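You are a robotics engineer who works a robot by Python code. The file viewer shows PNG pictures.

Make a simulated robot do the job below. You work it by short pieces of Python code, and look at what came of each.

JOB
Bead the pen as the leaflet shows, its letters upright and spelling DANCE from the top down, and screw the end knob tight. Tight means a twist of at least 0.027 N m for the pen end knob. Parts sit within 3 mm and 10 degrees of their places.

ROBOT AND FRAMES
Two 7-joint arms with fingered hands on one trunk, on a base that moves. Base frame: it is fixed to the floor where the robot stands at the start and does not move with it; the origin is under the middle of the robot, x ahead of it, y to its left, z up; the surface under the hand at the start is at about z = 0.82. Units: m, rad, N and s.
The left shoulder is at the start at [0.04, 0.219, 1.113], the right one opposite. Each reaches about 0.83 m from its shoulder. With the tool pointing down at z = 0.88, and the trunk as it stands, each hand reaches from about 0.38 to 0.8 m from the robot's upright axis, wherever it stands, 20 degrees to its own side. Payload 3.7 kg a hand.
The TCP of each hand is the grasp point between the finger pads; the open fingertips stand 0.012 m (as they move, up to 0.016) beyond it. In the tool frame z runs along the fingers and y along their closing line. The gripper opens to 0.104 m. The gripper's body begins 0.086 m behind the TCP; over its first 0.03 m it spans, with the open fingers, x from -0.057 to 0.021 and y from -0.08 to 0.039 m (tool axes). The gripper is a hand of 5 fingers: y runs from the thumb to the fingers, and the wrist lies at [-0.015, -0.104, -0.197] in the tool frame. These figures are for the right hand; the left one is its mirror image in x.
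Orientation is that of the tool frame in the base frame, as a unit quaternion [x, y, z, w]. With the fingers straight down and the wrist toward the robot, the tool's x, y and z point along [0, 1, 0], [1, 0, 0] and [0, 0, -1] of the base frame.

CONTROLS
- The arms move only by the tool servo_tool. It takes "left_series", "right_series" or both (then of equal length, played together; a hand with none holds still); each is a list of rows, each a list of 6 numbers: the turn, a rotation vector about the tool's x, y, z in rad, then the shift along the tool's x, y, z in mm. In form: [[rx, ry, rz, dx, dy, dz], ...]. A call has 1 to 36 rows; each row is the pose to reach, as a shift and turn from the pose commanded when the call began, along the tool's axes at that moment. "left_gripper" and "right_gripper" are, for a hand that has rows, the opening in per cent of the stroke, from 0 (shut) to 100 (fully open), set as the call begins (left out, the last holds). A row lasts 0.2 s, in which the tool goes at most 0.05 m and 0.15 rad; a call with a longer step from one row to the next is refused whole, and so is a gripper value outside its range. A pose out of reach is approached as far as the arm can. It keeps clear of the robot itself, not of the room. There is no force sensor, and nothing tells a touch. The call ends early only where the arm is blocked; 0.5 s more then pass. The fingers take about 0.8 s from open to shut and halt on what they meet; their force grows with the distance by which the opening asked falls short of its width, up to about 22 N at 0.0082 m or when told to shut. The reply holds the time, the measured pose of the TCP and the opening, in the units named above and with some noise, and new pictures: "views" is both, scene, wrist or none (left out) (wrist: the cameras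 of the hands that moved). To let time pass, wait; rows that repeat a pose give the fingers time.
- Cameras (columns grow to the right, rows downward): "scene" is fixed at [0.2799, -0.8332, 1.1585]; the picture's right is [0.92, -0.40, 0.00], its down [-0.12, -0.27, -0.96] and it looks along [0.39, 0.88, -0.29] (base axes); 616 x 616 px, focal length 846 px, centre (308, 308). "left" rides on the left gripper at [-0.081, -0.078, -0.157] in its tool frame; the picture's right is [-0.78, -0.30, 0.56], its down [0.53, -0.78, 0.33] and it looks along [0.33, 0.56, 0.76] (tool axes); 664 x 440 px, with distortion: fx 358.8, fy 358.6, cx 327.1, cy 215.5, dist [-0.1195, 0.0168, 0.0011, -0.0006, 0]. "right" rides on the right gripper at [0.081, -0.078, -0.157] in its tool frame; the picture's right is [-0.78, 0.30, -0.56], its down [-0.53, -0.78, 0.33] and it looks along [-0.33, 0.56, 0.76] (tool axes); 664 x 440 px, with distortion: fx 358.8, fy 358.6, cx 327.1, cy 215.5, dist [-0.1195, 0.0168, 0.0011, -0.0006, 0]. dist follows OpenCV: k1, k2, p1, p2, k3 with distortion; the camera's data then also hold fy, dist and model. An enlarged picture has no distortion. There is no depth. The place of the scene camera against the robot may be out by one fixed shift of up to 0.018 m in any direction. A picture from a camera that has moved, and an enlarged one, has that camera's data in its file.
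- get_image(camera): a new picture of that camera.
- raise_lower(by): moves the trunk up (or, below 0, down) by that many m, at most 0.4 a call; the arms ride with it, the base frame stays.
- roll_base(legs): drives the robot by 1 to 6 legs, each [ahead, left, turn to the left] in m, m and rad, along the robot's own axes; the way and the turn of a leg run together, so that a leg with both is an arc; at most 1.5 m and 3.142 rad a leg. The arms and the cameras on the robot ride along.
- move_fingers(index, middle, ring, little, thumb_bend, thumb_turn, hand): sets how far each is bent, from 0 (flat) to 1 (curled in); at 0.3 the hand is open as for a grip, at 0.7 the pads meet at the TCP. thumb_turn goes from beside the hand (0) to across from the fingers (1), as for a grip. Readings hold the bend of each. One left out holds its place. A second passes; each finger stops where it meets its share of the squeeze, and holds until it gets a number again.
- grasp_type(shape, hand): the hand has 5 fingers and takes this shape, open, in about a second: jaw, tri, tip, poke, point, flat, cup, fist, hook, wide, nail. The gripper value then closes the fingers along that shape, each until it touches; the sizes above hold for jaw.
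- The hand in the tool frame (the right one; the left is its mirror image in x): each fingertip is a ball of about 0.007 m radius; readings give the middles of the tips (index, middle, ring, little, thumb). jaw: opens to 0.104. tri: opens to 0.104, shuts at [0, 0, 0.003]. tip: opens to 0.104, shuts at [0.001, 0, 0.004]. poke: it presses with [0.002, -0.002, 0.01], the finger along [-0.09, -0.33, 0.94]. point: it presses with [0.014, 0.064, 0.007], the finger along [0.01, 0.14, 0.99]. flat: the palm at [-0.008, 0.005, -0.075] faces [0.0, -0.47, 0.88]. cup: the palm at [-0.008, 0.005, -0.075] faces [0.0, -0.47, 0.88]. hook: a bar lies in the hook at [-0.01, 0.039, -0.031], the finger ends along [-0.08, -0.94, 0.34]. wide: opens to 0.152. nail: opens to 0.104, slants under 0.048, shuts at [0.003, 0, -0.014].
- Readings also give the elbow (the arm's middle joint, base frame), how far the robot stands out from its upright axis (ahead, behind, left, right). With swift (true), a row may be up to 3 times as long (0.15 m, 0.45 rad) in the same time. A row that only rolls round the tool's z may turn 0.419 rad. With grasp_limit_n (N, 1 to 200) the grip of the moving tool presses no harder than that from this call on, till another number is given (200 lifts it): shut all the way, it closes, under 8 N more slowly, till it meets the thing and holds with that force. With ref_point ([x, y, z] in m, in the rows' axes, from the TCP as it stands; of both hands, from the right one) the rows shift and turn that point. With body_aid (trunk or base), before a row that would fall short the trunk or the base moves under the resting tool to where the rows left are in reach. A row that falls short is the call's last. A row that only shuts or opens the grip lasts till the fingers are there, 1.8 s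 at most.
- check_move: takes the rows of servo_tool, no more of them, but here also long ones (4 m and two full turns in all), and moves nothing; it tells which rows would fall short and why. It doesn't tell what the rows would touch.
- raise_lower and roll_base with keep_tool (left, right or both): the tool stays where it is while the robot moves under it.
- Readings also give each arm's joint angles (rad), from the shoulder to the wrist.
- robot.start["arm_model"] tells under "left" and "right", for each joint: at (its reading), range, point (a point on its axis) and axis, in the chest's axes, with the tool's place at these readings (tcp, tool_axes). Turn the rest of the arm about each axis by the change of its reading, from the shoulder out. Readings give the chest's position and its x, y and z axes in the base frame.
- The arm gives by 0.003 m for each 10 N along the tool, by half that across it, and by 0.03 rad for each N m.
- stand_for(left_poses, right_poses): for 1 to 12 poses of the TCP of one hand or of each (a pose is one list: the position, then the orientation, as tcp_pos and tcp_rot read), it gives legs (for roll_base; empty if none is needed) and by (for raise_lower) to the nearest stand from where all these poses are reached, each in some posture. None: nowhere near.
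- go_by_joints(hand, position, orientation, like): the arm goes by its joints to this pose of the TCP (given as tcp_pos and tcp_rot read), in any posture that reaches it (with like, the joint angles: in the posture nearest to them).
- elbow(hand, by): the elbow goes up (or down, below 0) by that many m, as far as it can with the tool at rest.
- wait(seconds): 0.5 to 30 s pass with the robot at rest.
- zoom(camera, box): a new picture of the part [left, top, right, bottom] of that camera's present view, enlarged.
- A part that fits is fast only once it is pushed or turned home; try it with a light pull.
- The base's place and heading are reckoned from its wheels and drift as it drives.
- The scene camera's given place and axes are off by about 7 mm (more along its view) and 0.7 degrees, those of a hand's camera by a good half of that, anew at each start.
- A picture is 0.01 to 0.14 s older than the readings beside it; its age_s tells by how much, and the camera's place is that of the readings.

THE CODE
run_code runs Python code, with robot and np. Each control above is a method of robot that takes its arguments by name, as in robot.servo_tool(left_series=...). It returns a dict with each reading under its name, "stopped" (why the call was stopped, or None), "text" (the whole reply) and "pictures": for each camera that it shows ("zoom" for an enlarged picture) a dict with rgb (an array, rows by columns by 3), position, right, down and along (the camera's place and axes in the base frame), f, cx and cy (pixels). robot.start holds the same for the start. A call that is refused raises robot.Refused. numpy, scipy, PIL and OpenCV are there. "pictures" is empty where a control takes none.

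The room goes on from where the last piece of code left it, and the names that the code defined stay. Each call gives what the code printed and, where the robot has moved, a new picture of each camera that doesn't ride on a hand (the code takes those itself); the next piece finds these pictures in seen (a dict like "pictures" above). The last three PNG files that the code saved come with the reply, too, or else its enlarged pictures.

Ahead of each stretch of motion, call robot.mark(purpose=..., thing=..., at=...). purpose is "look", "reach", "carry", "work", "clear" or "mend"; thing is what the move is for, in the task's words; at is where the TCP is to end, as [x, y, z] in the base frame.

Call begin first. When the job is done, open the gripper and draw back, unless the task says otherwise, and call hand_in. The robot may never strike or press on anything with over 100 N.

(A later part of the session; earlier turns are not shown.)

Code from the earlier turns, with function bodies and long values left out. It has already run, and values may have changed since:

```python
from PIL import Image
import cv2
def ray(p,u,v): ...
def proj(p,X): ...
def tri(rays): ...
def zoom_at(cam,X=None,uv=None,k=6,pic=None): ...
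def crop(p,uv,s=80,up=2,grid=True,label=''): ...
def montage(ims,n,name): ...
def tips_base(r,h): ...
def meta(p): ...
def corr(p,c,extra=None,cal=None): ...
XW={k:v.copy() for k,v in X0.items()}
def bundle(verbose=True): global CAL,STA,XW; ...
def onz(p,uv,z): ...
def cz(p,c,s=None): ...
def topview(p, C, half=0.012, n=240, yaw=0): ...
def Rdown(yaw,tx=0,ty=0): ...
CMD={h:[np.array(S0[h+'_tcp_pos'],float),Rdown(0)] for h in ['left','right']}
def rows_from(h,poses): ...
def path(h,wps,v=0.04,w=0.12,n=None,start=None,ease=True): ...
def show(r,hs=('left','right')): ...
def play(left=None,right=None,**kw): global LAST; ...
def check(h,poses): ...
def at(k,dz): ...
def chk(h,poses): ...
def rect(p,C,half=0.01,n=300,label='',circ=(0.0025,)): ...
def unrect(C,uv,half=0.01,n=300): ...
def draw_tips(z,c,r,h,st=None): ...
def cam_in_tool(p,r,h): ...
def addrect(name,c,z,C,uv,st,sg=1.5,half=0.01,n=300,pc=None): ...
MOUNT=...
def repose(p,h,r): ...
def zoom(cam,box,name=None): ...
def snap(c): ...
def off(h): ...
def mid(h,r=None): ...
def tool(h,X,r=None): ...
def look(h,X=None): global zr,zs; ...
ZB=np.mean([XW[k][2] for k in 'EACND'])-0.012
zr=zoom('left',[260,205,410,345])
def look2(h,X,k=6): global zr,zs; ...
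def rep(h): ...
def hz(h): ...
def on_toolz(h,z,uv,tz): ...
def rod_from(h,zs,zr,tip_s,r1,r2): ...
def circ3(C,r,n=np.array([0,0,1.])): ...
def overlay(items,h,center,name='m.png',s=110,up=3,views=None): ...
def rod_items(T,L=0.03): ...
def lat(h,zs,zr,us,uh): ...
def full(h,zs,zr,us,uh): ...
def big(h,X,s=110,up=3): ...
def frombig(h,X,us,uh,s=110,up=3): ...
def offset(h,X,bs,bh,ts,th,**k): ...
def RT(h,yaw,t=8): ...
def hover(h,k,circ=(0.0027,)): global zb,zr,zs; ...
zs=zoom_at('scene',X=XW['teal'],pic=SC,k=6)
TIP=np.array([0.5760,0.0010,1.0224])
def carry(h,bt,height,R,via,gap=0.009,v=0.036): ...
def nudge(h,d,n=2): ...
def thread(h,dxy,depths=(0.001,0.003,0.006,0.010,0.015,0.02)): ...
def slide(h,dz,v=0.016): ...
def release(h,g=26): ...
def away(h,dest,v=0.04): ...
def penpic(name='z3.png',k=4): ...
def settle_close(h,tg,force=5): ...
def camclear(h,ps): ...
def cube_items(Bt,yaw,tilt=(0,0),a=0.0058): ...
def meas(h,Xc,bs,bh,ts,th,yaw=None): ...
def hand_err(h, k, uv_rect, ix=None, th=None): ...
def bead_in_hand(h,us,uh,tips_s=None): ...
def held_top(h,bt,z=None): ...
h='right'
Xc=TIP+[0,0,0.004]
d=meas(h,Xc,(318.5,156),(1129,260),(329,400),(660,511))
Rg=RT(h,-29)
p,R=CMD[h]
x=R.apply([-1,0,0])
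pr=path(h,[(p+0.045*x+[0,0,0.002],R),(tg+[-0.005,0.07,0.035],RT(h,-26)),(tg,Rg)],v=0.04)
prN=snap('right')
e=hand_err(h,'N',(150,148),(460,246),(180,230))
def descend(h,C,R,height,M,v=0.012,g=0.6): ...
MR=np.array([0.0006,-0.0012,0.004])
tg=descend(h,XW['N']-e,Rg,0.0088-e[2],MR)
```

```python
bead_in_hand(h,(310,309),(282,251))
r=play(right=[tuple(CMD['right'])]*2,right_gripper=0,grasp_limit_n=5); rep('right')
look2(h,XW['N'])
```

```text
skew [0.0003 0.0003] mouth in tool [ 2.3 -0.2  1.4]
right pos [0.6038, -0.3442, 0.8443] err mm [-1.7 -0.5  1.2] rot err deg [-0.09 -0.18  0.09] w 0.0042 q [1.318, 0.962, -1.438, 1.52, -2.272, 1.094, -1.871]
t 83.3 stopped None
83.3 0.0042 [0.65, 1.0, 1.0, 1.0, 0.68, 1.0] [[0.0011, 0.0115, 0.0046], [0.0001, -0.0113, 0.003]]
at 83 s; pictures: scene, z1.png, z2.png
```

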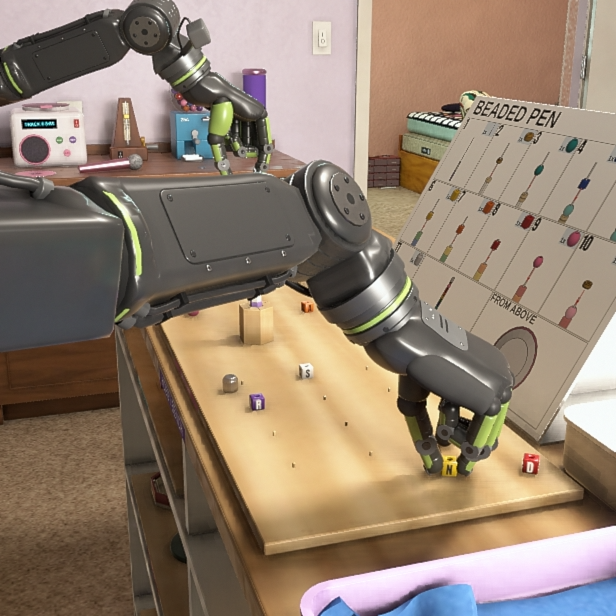

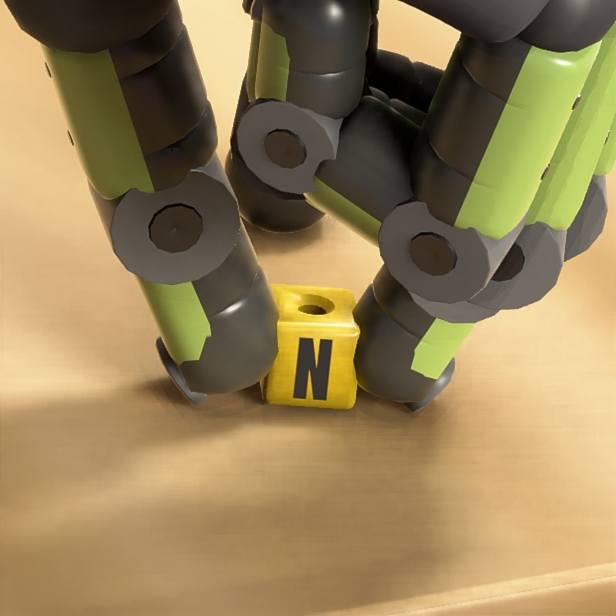

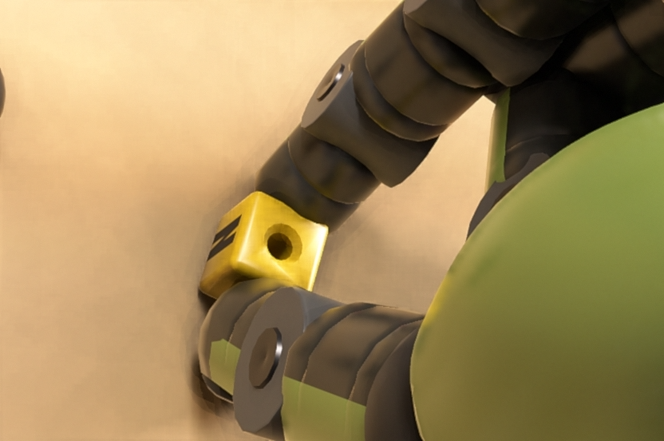

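```python
bt=bead_in_hand(h,(316,304),(283,242))
Image.fromarray(held_top(h,bt)).save('held.png')
robot.mark(purpose='carry',thing='yellow letter bead N',at=[0.576,0.0,1.044])
Rp=RT(h,-6); p=CMD[h][0]
ps,tg=carry(h,bt,0.012,Rp,[(p+[-0.002,0.012,0.05],RT(h,-28))],gap=0.007)
chk(h,ps); print(len(ps),'cam clear',camclear(h,ps))
r=play(right=ps); rep(h)
look(h); Xc=TIP+[0,0,0.008]; big(h,Xc)
```

```text
skew [0.0006 0.0006] mouth in tool [2.9 1.7 0.9]
right every row is in reach
15 cam clear 0.20143815708990975
right pos [0.5739, -0.001, 1.0431] err mm [-0.1  0.8  1.8] rot err deg [-0.05 -0.22 -0.11] w 0.004 q [1.705, 0.291, -1.353, 1.484, -2.058, 1.531, -1.836]
t 87.4 stopped None
87.4 0.004 [0.66, 1.0, 1.0, 1.0, 0.68, 1.0] [[0.0017, 0.0107, 0.0043], [0.0002, -0.0121, 0.0021]]
at 87 s; pictures: scene, z1.png, z2.png, m.png
```

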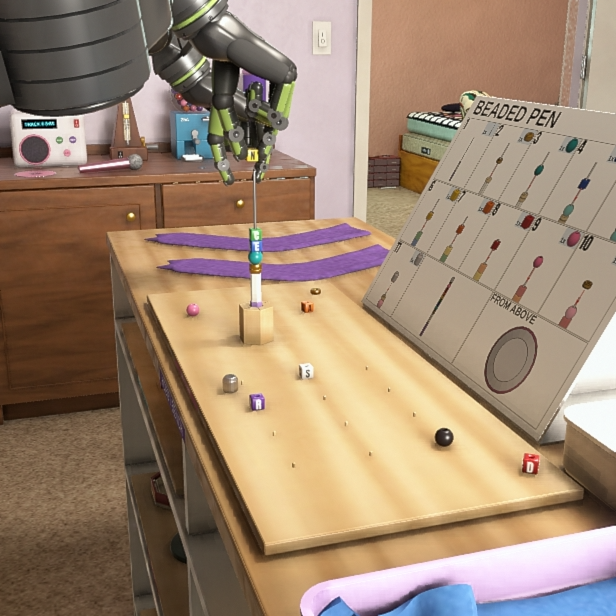

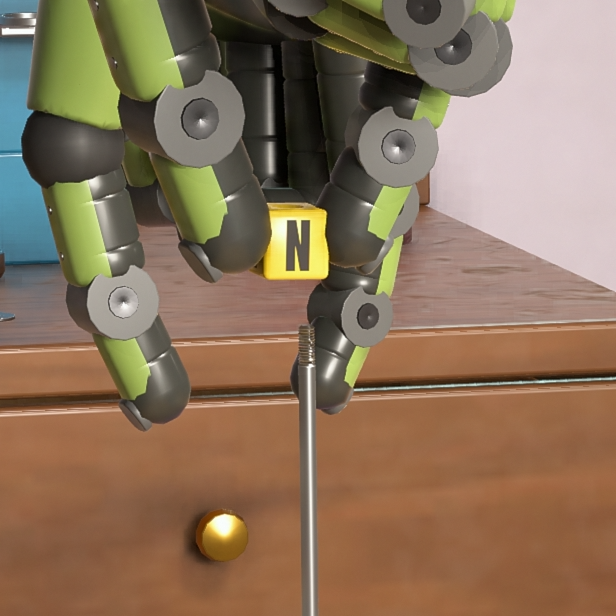

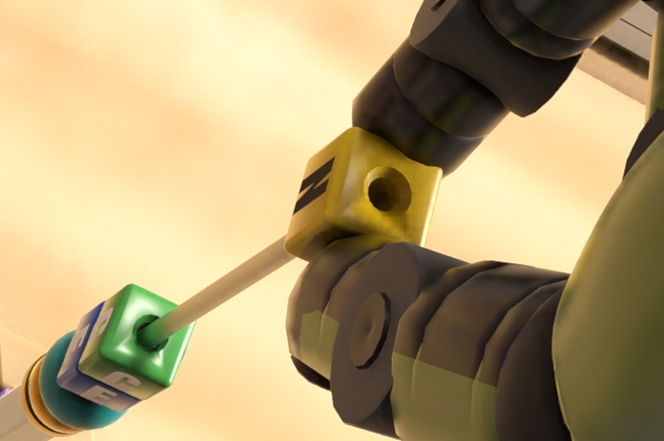

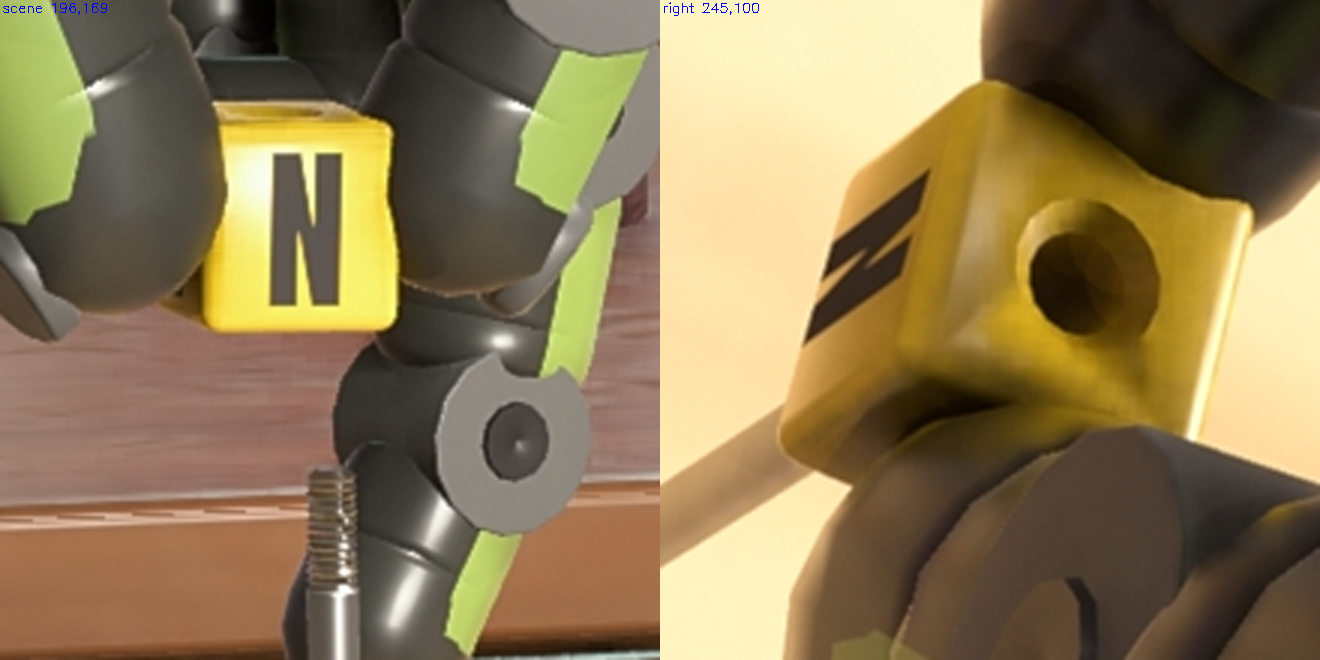

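```python
d=meas(h,Xc,(278,111),(1087,274),(332,467),(760,466))
gap=-d[2]-0.012
nudge(h,[d[0]*0.95,d[1]*0.9,-(gap-0.003)])
look(h); Xc=TIP+[0,0,0.004]; big(h,Xc)
```

```text
bead [0.5736 0.003  1.043 ] rod [0.5761 0.0014 1.0224] move mm [  2.49  -1.55 -20.56]
skew [0.0003 0.0003] bt [ 0.0036 -0.0006  0.0005]
right pos [0.5759, -0.0029, 1.0363] err mm [-0.5  0.3  0.5] rot err deg [-0.05 -0.22 -0.11] w 0.004 q [1.695, 0.293, -1.36, 1.482, -2.066, 1.518, -1.838]
t 88.2 stopped None
moved [ 2.  -1.9 -6.8] asked [ 2.4 -1.4 -5.6]
at 88 s; pictures: scene, z1.png, z2.png, m.png
```

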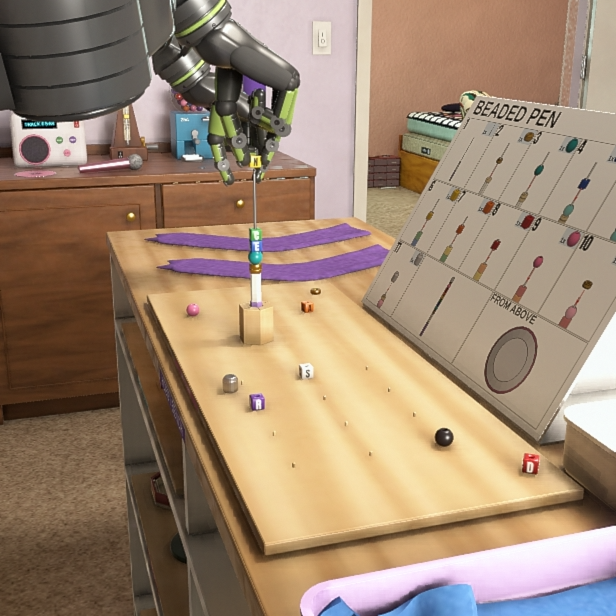

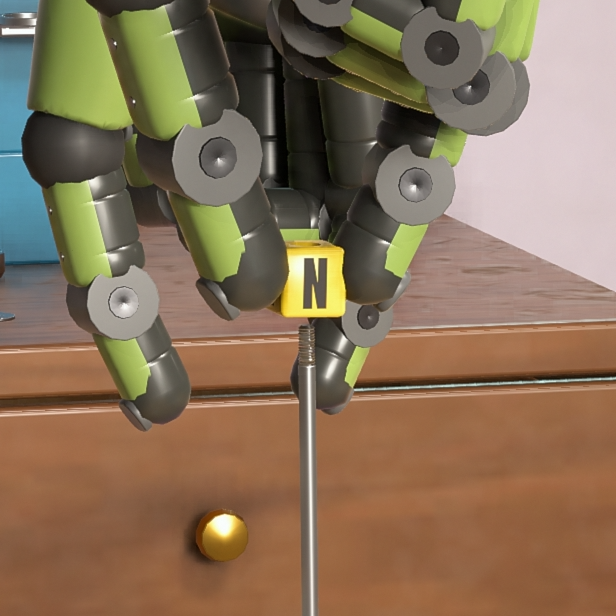

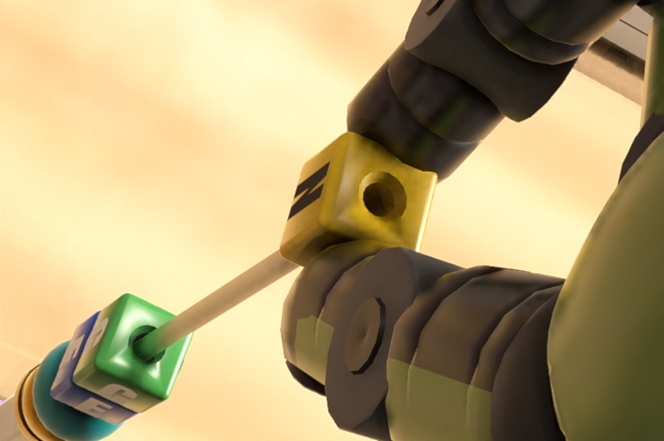

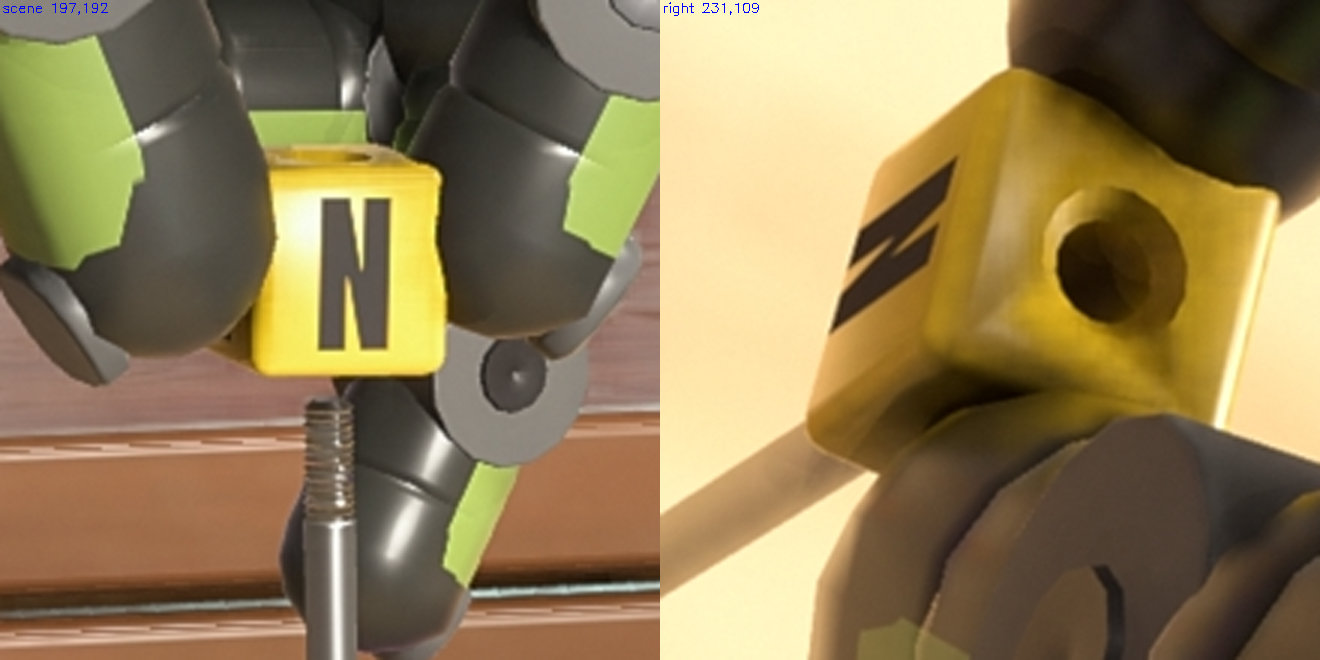

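```python
d=meas(h,Xc,(326,156),(1115,261),(329,400),(760,492))
robot.mark(purpose='work',thing='yellow letter bead N onto the rod',at=[0.576,-0.002,0.972])
if np.linalg.norm(d[:2])<0.0016:
    thread(h,d*0.8,depths=(0.0005,0.002,0.004,0.007,0.011,0.016,0.02))
    look(h)
```

```text
bead [5.7580e-01 8.0000e-04 1.0365e+00] rod [5.7570e-01 6.0000e-04 1.0224e+00] move mm [ -0.1   -0.26 -14.12]
skew [0. 0.] bt [ 0.0037 -0.0004  0.0002]
right pos [0.5767, -0.0017, 1.0163] err mm [0.4 1.7 0.5] rot err deg [-0.05 -0.22 -0.11] w 0.0039 q [1.662, 0.304, -1.381, 1.506, -2.094, 1.494, -1.815]
t 90.1 stopped None
90.1 0.0039 [0.66, 1.0, 1.0, 1.0, 0.69, 1.0] [[0.0007, 0.0099, 0.0042], [0.0016, -0.0121, 0.0044]]
moved [  0.8   1.2 -20. ]
at 90 s; pictures: scene, z1.png, z2.png
```

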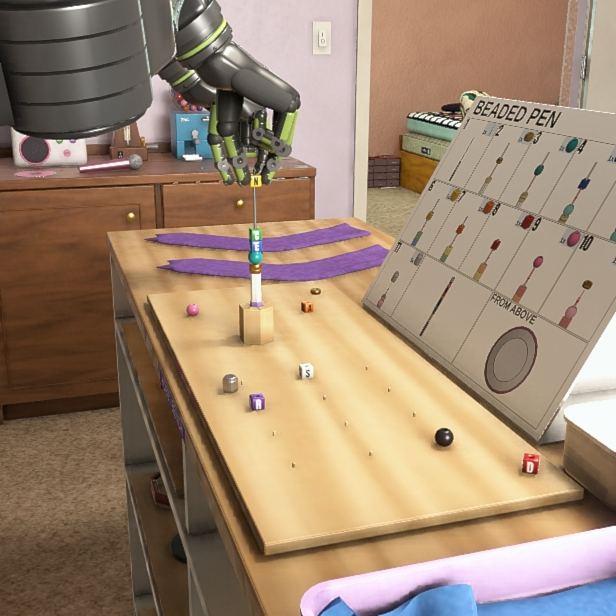

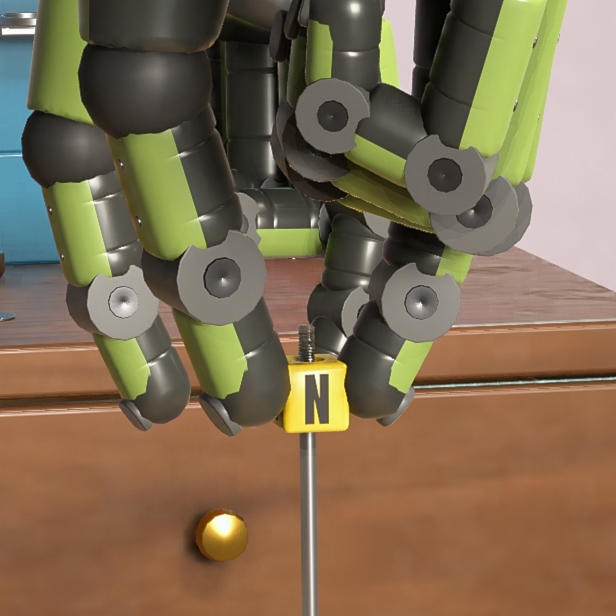

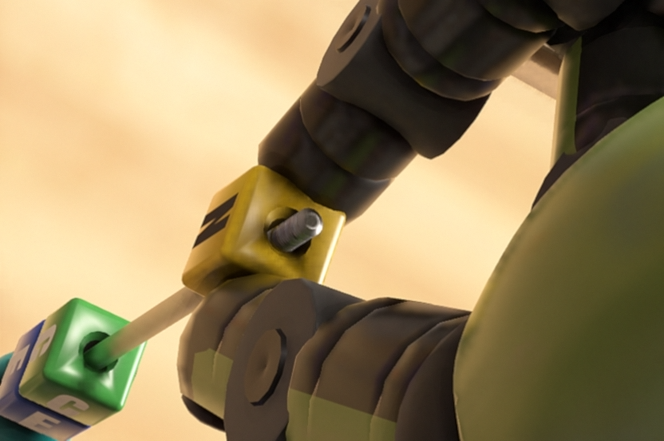

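```python
slide(h,0.0445)
robot.mark(purpose='clear',thing='yellow letter bead N',at=[0.54,-0.26,1.11])
release(h,25)
penpic('z3.png')
robot.mark(purpose='reach',thing='orange letter bead A',at=[0.670,0.072,0.875])
WAIT_R=(np.array([0.54,-0.27,1.11]),RT('right',-25))
pr=away('right',WAIT_R)
Rg=RT('left',4,23); ML=np.array([-0.0005,0.0,0.0038])
tg=np.r_[XW['A'][:2],ZB+0.04]-Rg.apply(ML)
pl=[tuple(CMD['left'])]*2+path('left',[(tg,Rg)],v=0.03)
chk('left',pl); chk('right',pr); print(len(pl),len(pr),'cam clear',camclear('left',pl),camclear('left',[(tg-[0,0,0.031],Rg)]))
n=max(len(pl),len(pr)); a=pl+[pl[-1]]*n; b=pr+[pr[-1]]*n
print('cams apart',min(np.linalg.norm(a[i][0]+a[i][1].apply(MOUNT['left'][0])-b[i][0]-b[i][1].apply(MOUNT['right'][0])) for i in range(n)))
r=play(left=pl,right=pr); h='left'; rep(h)
hover(h,'A')
```

```text
right pos [0.5737, -0.0029, 0.9713] err mm [-2.6  0.5  0. ] rot err deg [ 0.03 -0.15  0.06] w 0.0049 q [1.592, 0.326, -1.429, 1.555, -2.159, 1.44, -1.763]
t 91.0 stopped None
91.0 0.0049 [0.66, 1.0, 1.0, 1.0, 0.68, 1.0] [[0.0007, 0.0099, 0.0042], [0.0016, -0.012, 0.0031]]
right pos [0.5742, -0.0028, 0.9713] err mm [-2.1  0.6  0. ] rot err deg [-0.05 -0.22 -0.11] w 0.026 q [1.592, 0.325, -1.429, 1.552, -2.159, 1.438, -1.765]
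t 92.3 stopped None
92.3 0.026 [0.59, 0.94, 0.96, 0.97, 0.6, 1.0] [[0.0005, 0.0204, 0.0044], [0.0, -0.0211, 0.0028]]
left every row is in reach
right every row is in reach
9 9 cam clear 0.06412390803194723 0.05716413835759467
cams apart 0.1477869172126338
left pos [0.667, 0.0738, 0.8767] err mm [-2.5 -0.5  1.4] rot err deg [-0.01 -0.16  0.09] w 0.0251 q [1.222, 0.424, -1.129, 1.234, 0.93, -1.016, 0.963]
right pos [0.5404, -0.2696, 1.1113] err mm [0.4 0.4 1.3] rot err deg [ 0.06  0.02 -0.13] w 0.0259 q [1.827, 0.887, -1.272, 1.695, -1.923, 1.7, -1.948]
t 95.2 stopped None
95.2 0.0251 [0.59, 0.93, 0.95, 0.96, 0.6, 1.0] [[0.0001, 0.0193, 0.0036], [-0.0005, -0.0207, 0.0029]]
left 0 [373.  242.3] 28.5
left 4 [227.9 259.6] 29.1
left 0 [341.9 135. ] 38.5
left 4 [414.1 338.7] 43.4
at 95 s; pictures: scene, z1.png, z2.png, m.png
```

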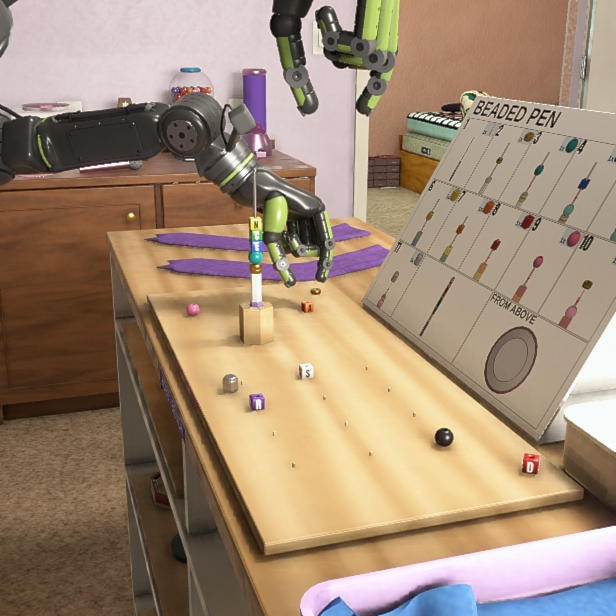

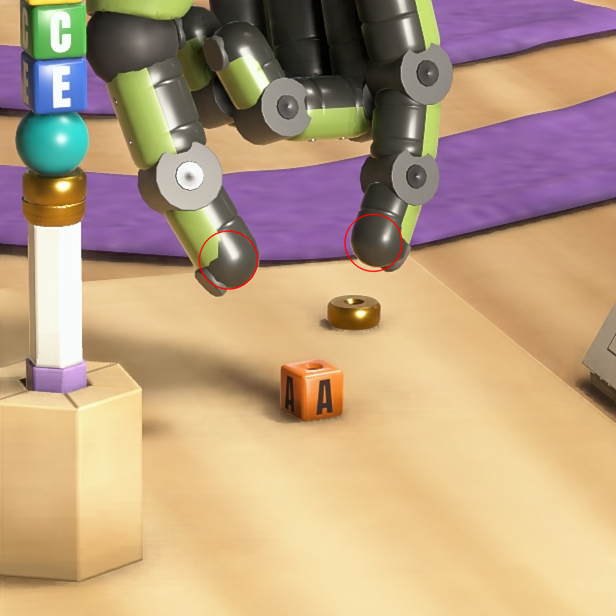

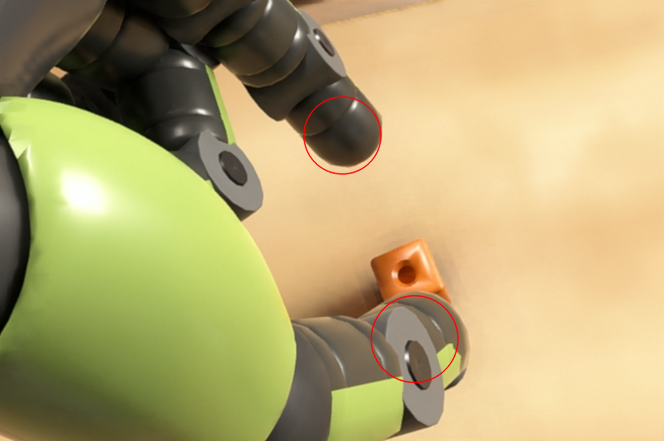

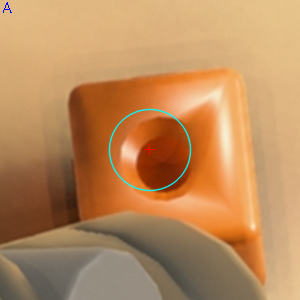

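```python
e=hand_err(h,'A',(162,157),(377,238),(229,259))
Rg=RT('left',5,23)
tg=descend(h,XW['A']-e,Rg,0.009-e[2],ML)
look2(h,XW['A'])
```

```text
hand err mm [0.5 0.8 0.2] [-0.1  0.3 -0.9  0.6 -0.1 -0.3  0.3  0.4  0.1]
left pos [0.6701, 0.0738, 0.8446] err mm [-0.3 -0.1  2. ] rot err deg [ 0.04  0.07 -0.21] w 0.0254 q [1.176, 0.41, -1.157, 1.194, 0.897, -0.946, 0.979]
t 96.4 stopped None
miss mm [1.2 0.2 0.5] in tool [-0.1  1.2 -0.5] tips z over board [ 9.2 10.2]
at 96 s; pictures: scene, z1.png, z2.png
```

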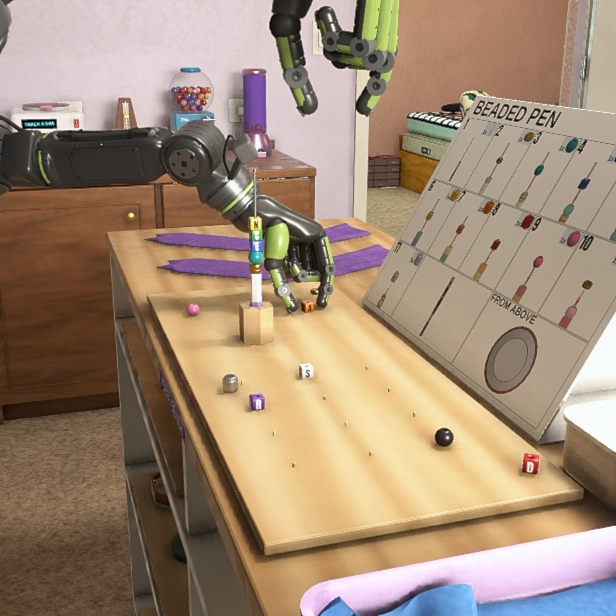

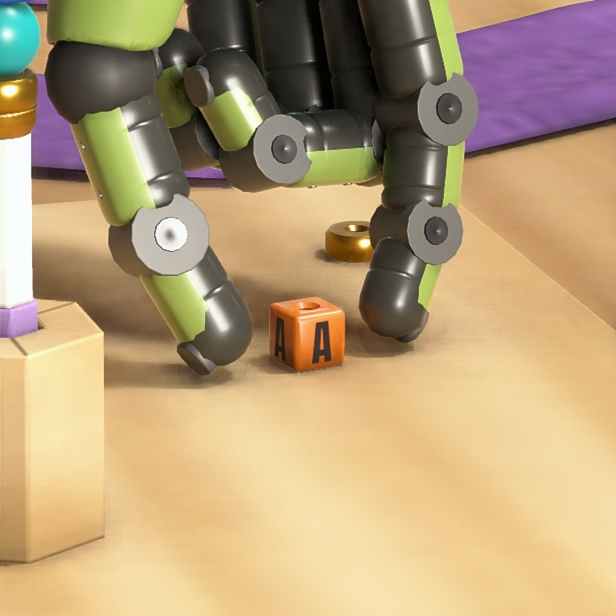

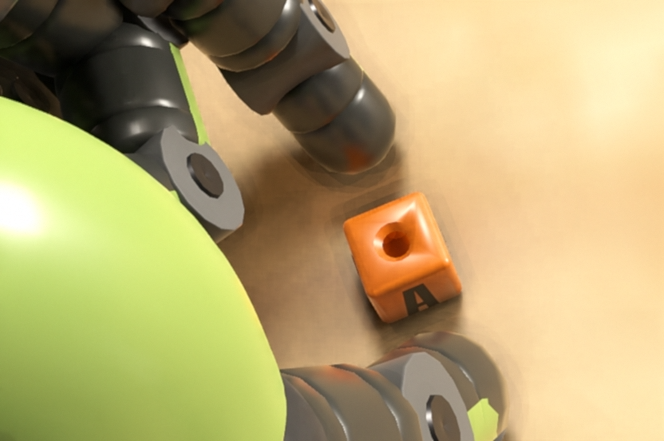

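```python
bead_in_hand(h,(308,305),(394,241))
r=play(left=[tuple(CMD[h])]*2,left_gripper=0,grasp_limit_n=5); rep(h)
look2(h,XW['A'])
```

```text
skew [0.0004 0.0004] mouth in tool [-2.7 -0.8  1. ]
left pos [0.6697, 0.074, 0.8441] err mm [-0.7  0.1  1.5] rot err deg [ 0.04  0.07 -0.21] w 0.0055 q [1.176, 0.408, -1.157, 1.194, 0.895, -0.948, 0.981]
t 97.9 stopped None
97.9 0.0055 [0.67, 0.97, 0.99, 1.0, 0.68, 1.0] [[-0.0015, 0.0105, 0.0034], [-0.0018, -0.0127, 0.0031]]
at 98 s; pictures: scene, z1.png, z2.png
```

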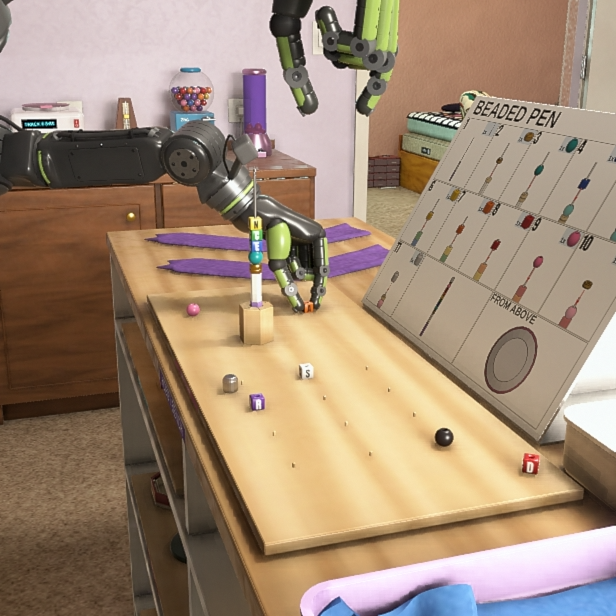

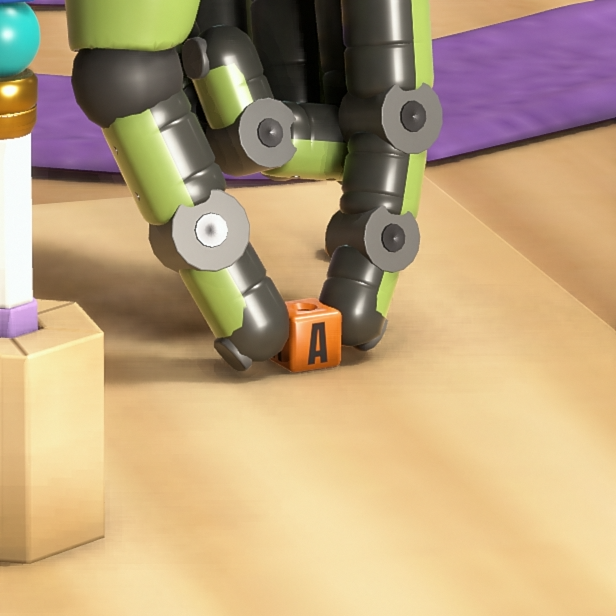

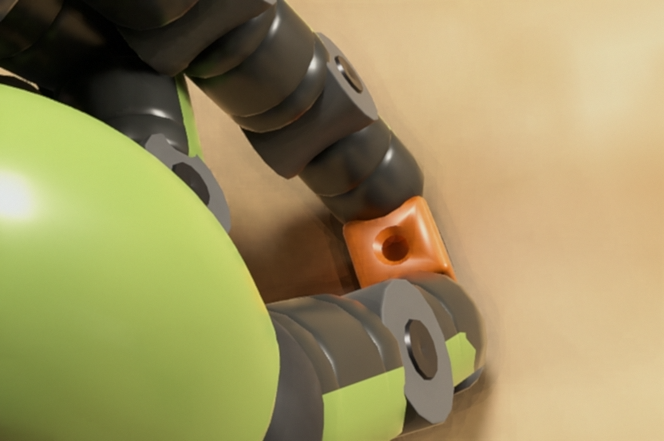

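```python
bt=bead_in_hand(h,(305,306),(392,245))
robot.mark(purpose='carry',thing='orange letter bead A',at=[0.577,0.002,1.043])
Rp=RT(h,-5,23); p=CMD[h][0]
ps,tg=carry(h,bt,0.012,Rp,[(p+[-0.002,0.0,0.06],Rg)],gap=0.008)
chk(h,ps); print(len(ps),'cam clear',camclear(h,ps)); print(np.array([p for p,_ in ps]).round(3))
r=play(left=ps); rep(h)
look(h); Xc=TIP+[0,0,0.008]; big(h,Xc)
```

```text
skew [0.0001 0.0001] mouth in tool [-2.5 -1.1  0.7]
left every row is in reach
11 cam clear 0.05710267765460125
[[0.67  0.074 0.858]
 [0.67  0.074 0.879]
 [0.668 0.074 0.905]
 [0.665 0.072 0.937]
 [0.657 0.066 0.975]
 [0.647 0.057 1.012]
 [0.634 0.047 1.04 ]
 [0.621 0.037 1.053]
 [0.607 0.026 1.053]
 [0.59  0.013 1.048]
 [0.577 0.003 1.042]]
left pos [0.5759, 0.0054, 1.0416] err mm [-1.4  1.9  0. ] rot err deg [-0.03 -0.22 -0.16] w 0.0057 q [1.452, 0.408, -1.054, 1.555, 1.087, -1.368, 1.086]
t 101.2 stopped None
101.2 0.0057 [0.66, 0.97, 0.99, 1.0, 0.68, 1.0] [[-0.0015, 0.0105, 0.0034], [0.0005, -0.0122, 0.0033]]
at 101 s; pictures: scene, z1.png, z2.png, m.png
```

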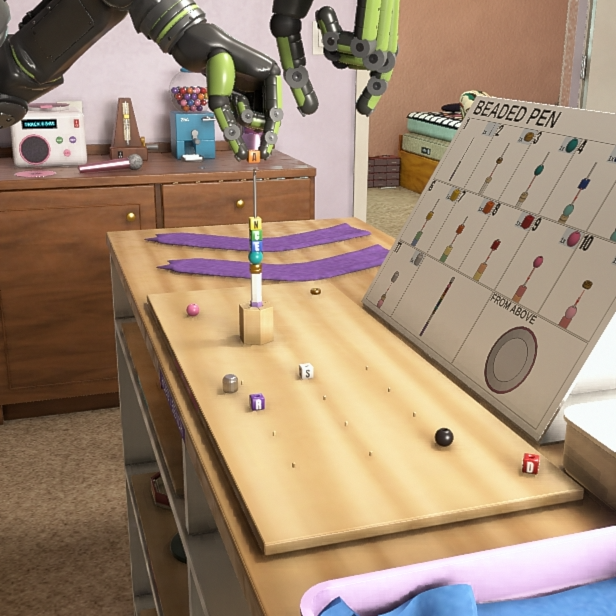

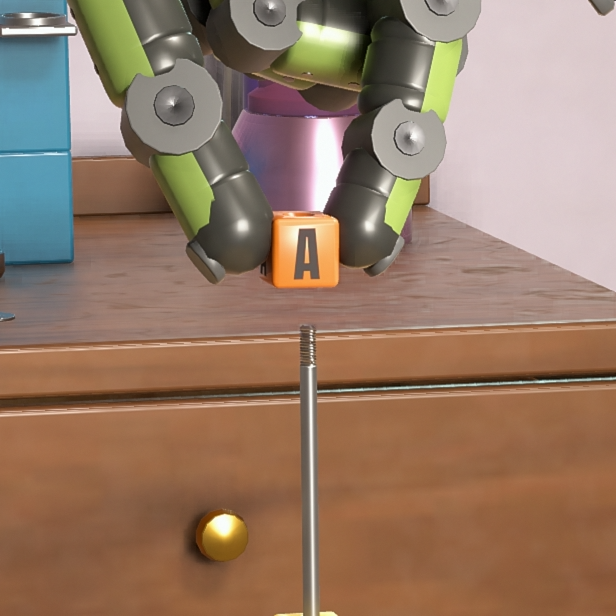

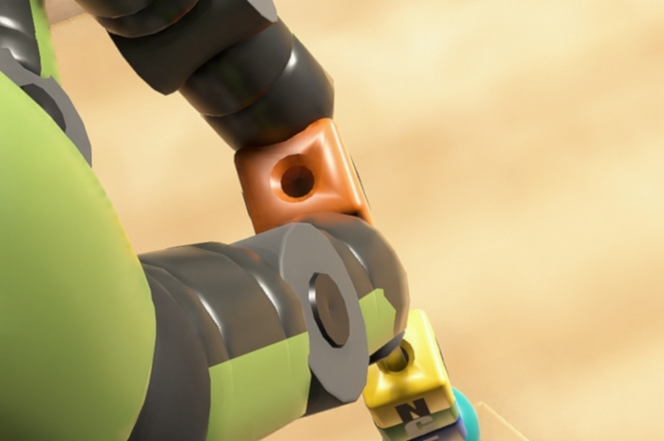

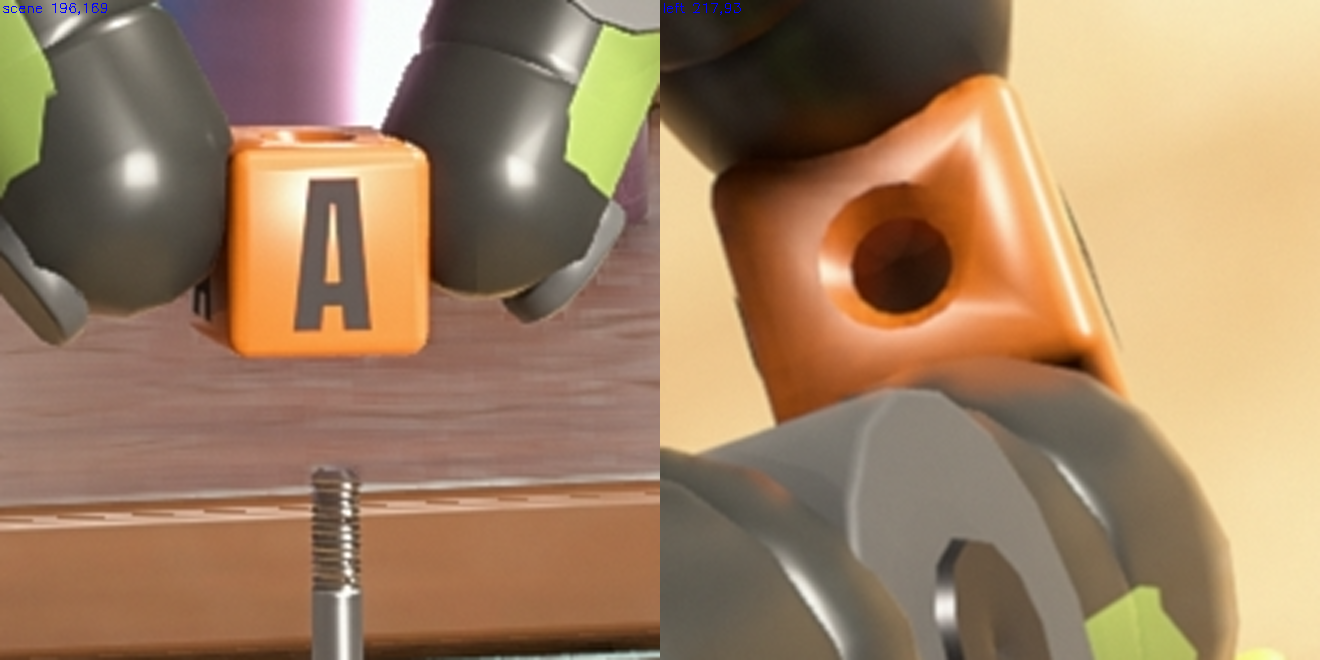

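```python
def meas2(h,Xc,bs,bh,ts,th_raw):
    B=lat(h,zs,zr,*frombig(h,Xc,bs,bh)); T=lat(h,zs,zr,frombig(h,Xc,ts,(660,0))[0],th_raw)
    print('bead',B.round(4),'rod',T.round(4),'move mm',((T-B)*1000).round(2)); return T-B
d=meas2(h,Xc,(309.5,136),(892,255),(336,468),(396.5,357))
gap=-d[2]-0.012
nudge(h,[d[0]*0.9,d[1]*0.8,-(gap-0.003)])
look(h); Xc=TIP+[0,0,0.004]; big(h,Xc)
```

```text
bead [0.5755 0.0029 1.0414] rod [0.5764 0.0017 1.0223] move mm [  0.92  -1.27 -19.15]
left pos [0.5775, 0.0039, 1.0378] err mm [-0.6  1.5  0.4] rot err deg [-0.04 -0.05 -0.12] w 0.0057 q [1.445, 0.405, -1.058, 1.55, 1.08, -1.363, 1.084]
t 101.9 stopped None
moved [ 1.6 -1.5 -3.8] asked [ 0.8 -1.  -4.1]
at 102 s; pictures: scene, z1.png, z2.png, m.png
```

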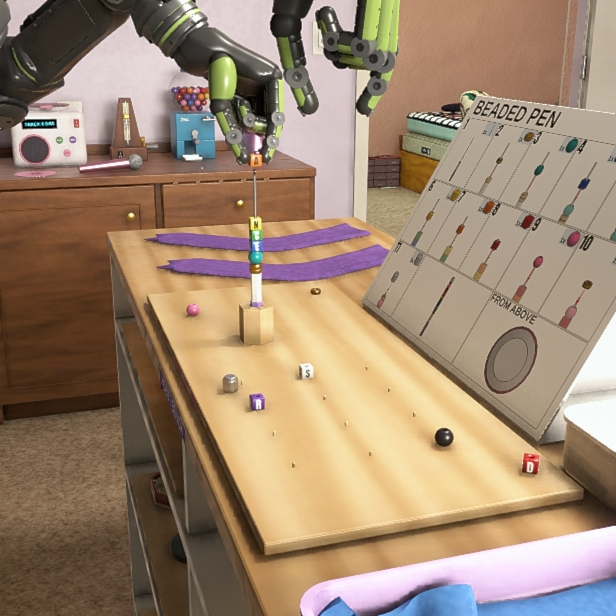

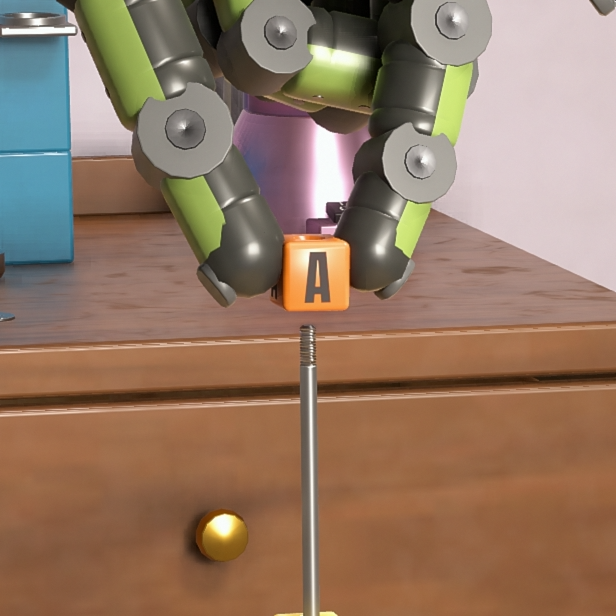

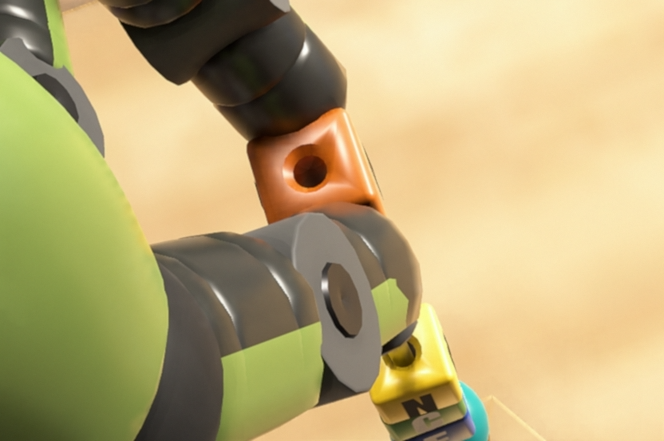

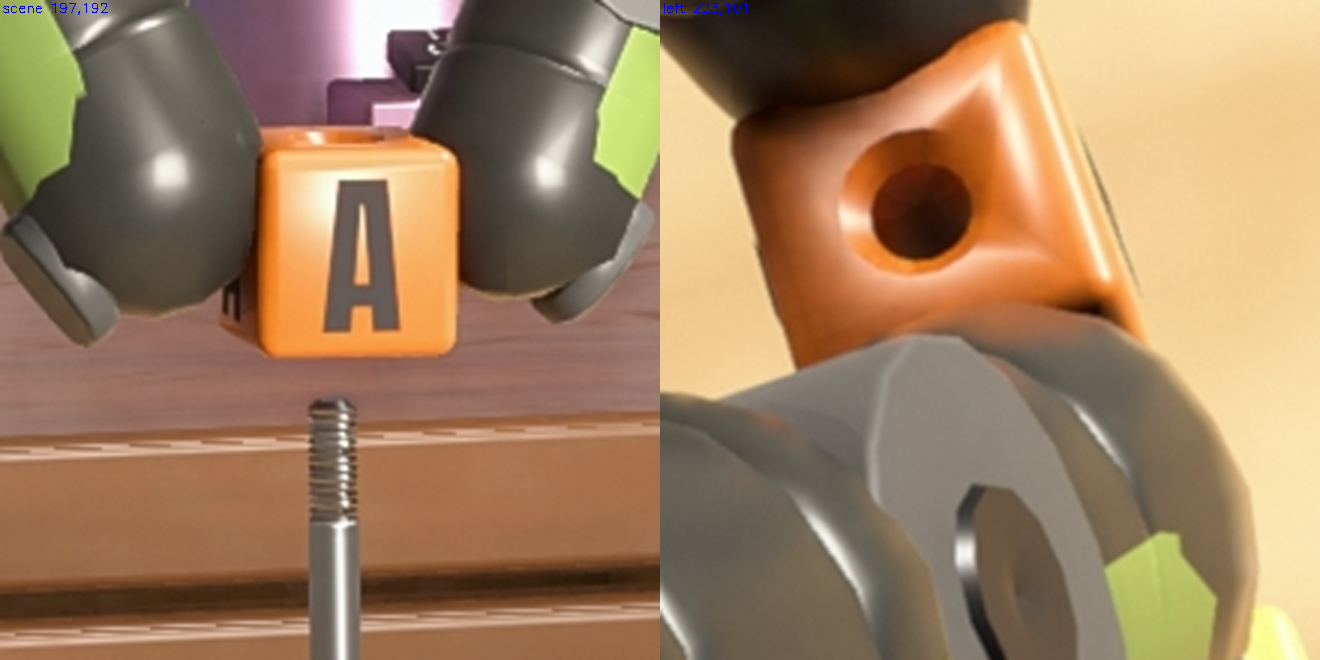

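```python
d=meas2(h,Xc,(338.5,138),(912,201),(333,400),(403.5,351))
robot.mark(purpose='work',thing='orange letter bead A onto the rod',at=[0.577,0.004,0.984])
if np.linalg.norm(d[:2])<0.0016:
    thread(h,d*0.7,depths=(0.001,0.003,0.005,0.008,0.012,0.016,0.021))
    look(h)
```

```text
bead [0.5768 0.0014 1.0375] rod [0.5762 0.0011 1.0223] move mm [ -0.67  -0.36 -15.13]
left pos [0.5761, 0.0031, 1.0163] err mm [-1.5  0.9 -0.1] rot err deg [-0.04 -0.21 -0.09] w 0.0055 q [1.401, 0.417, -1.07, 1.576, 1.049, -1.333, 1.094]
t 103.7 stopped None
103.7 0.0055 [0.66, 0.97, 0.99, 1.0, 0.68, 1.0] [[-0.0015, 0.0105, 0.0034], [0.0003, -0.0133, 0.0029]]
moved [ -1.4  -0.8 -21.5]
at 104 s; pictures: scene, z1.png, z2.png
```

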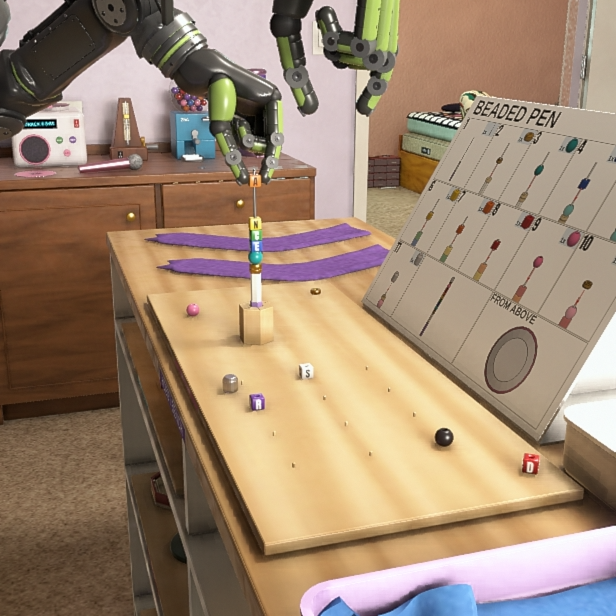

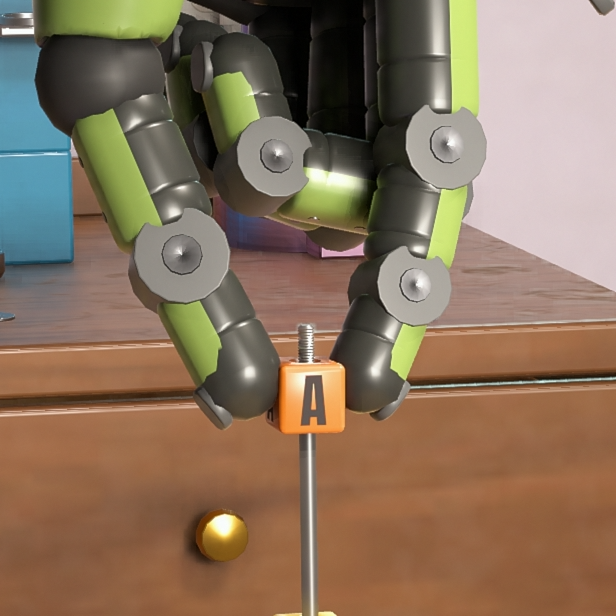

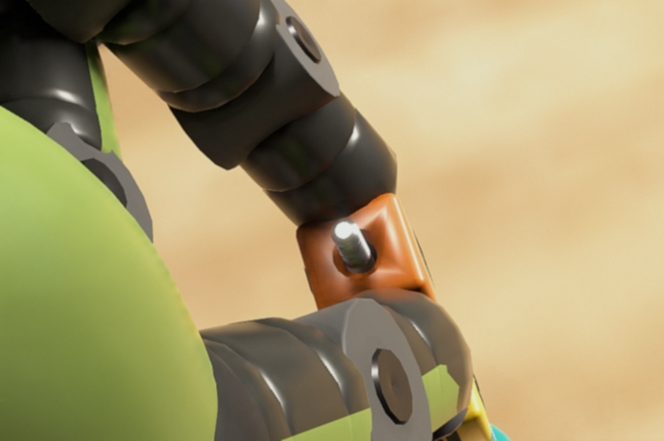

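```python
slide(h,0.0322)
robot.mark(purpose='clear',thing='orange letter bead A',at=[0.57,0.23,0.98])
release(h,26)
penpic('z1.png')
zt=zoom('scene',[496,385,616,505]); Image.fromarray(zt['rgb']).save('z2.png')
Image.fromarray(cv2.resize(prN['rgb'][60:240,240:480],None,fx=3,fy=3,interpolation=cv2.INTER_CUBIC)).save('z3.png')
```

```text
left pos [0.5757, 0.0024, 0.9843] err mm [-1.9  0.2  0.1] rot err deg [-0.04 -0.21 -0.09] w 0.0039 q [1.339, 0.428, -1.091, 1.597, 1.0, -1.288, 1.105]
t 104.7 stopped None
104.7 0.0039 [0.66, 0.97, 0.99, 1.0, 0.68, 1.0] [[-0.0015, 0.0105, 0.0034], [0.0005, -0.0131, 0.004]]
left pos [0.5757, 0.0022, 0.9847] err mm [-1.9  0.   0.5] rot err deg [-0.03 -0.22 -0.16] w 0.0277 q [1.34, 0.428, -1.089, 1.597, 1.0, -1.288, 1.105]
t 106.0 stopped None
106.0 0.0277 [0.59, 0.94, 0.95, 0.97, 0.6, 1.0] [[-0.0003, 0.0208, 0.004], [-0.0005, -0.0213, 0.0026]]
at 106 s; pictures: scene, z1.png, z2.png, z3.png
```

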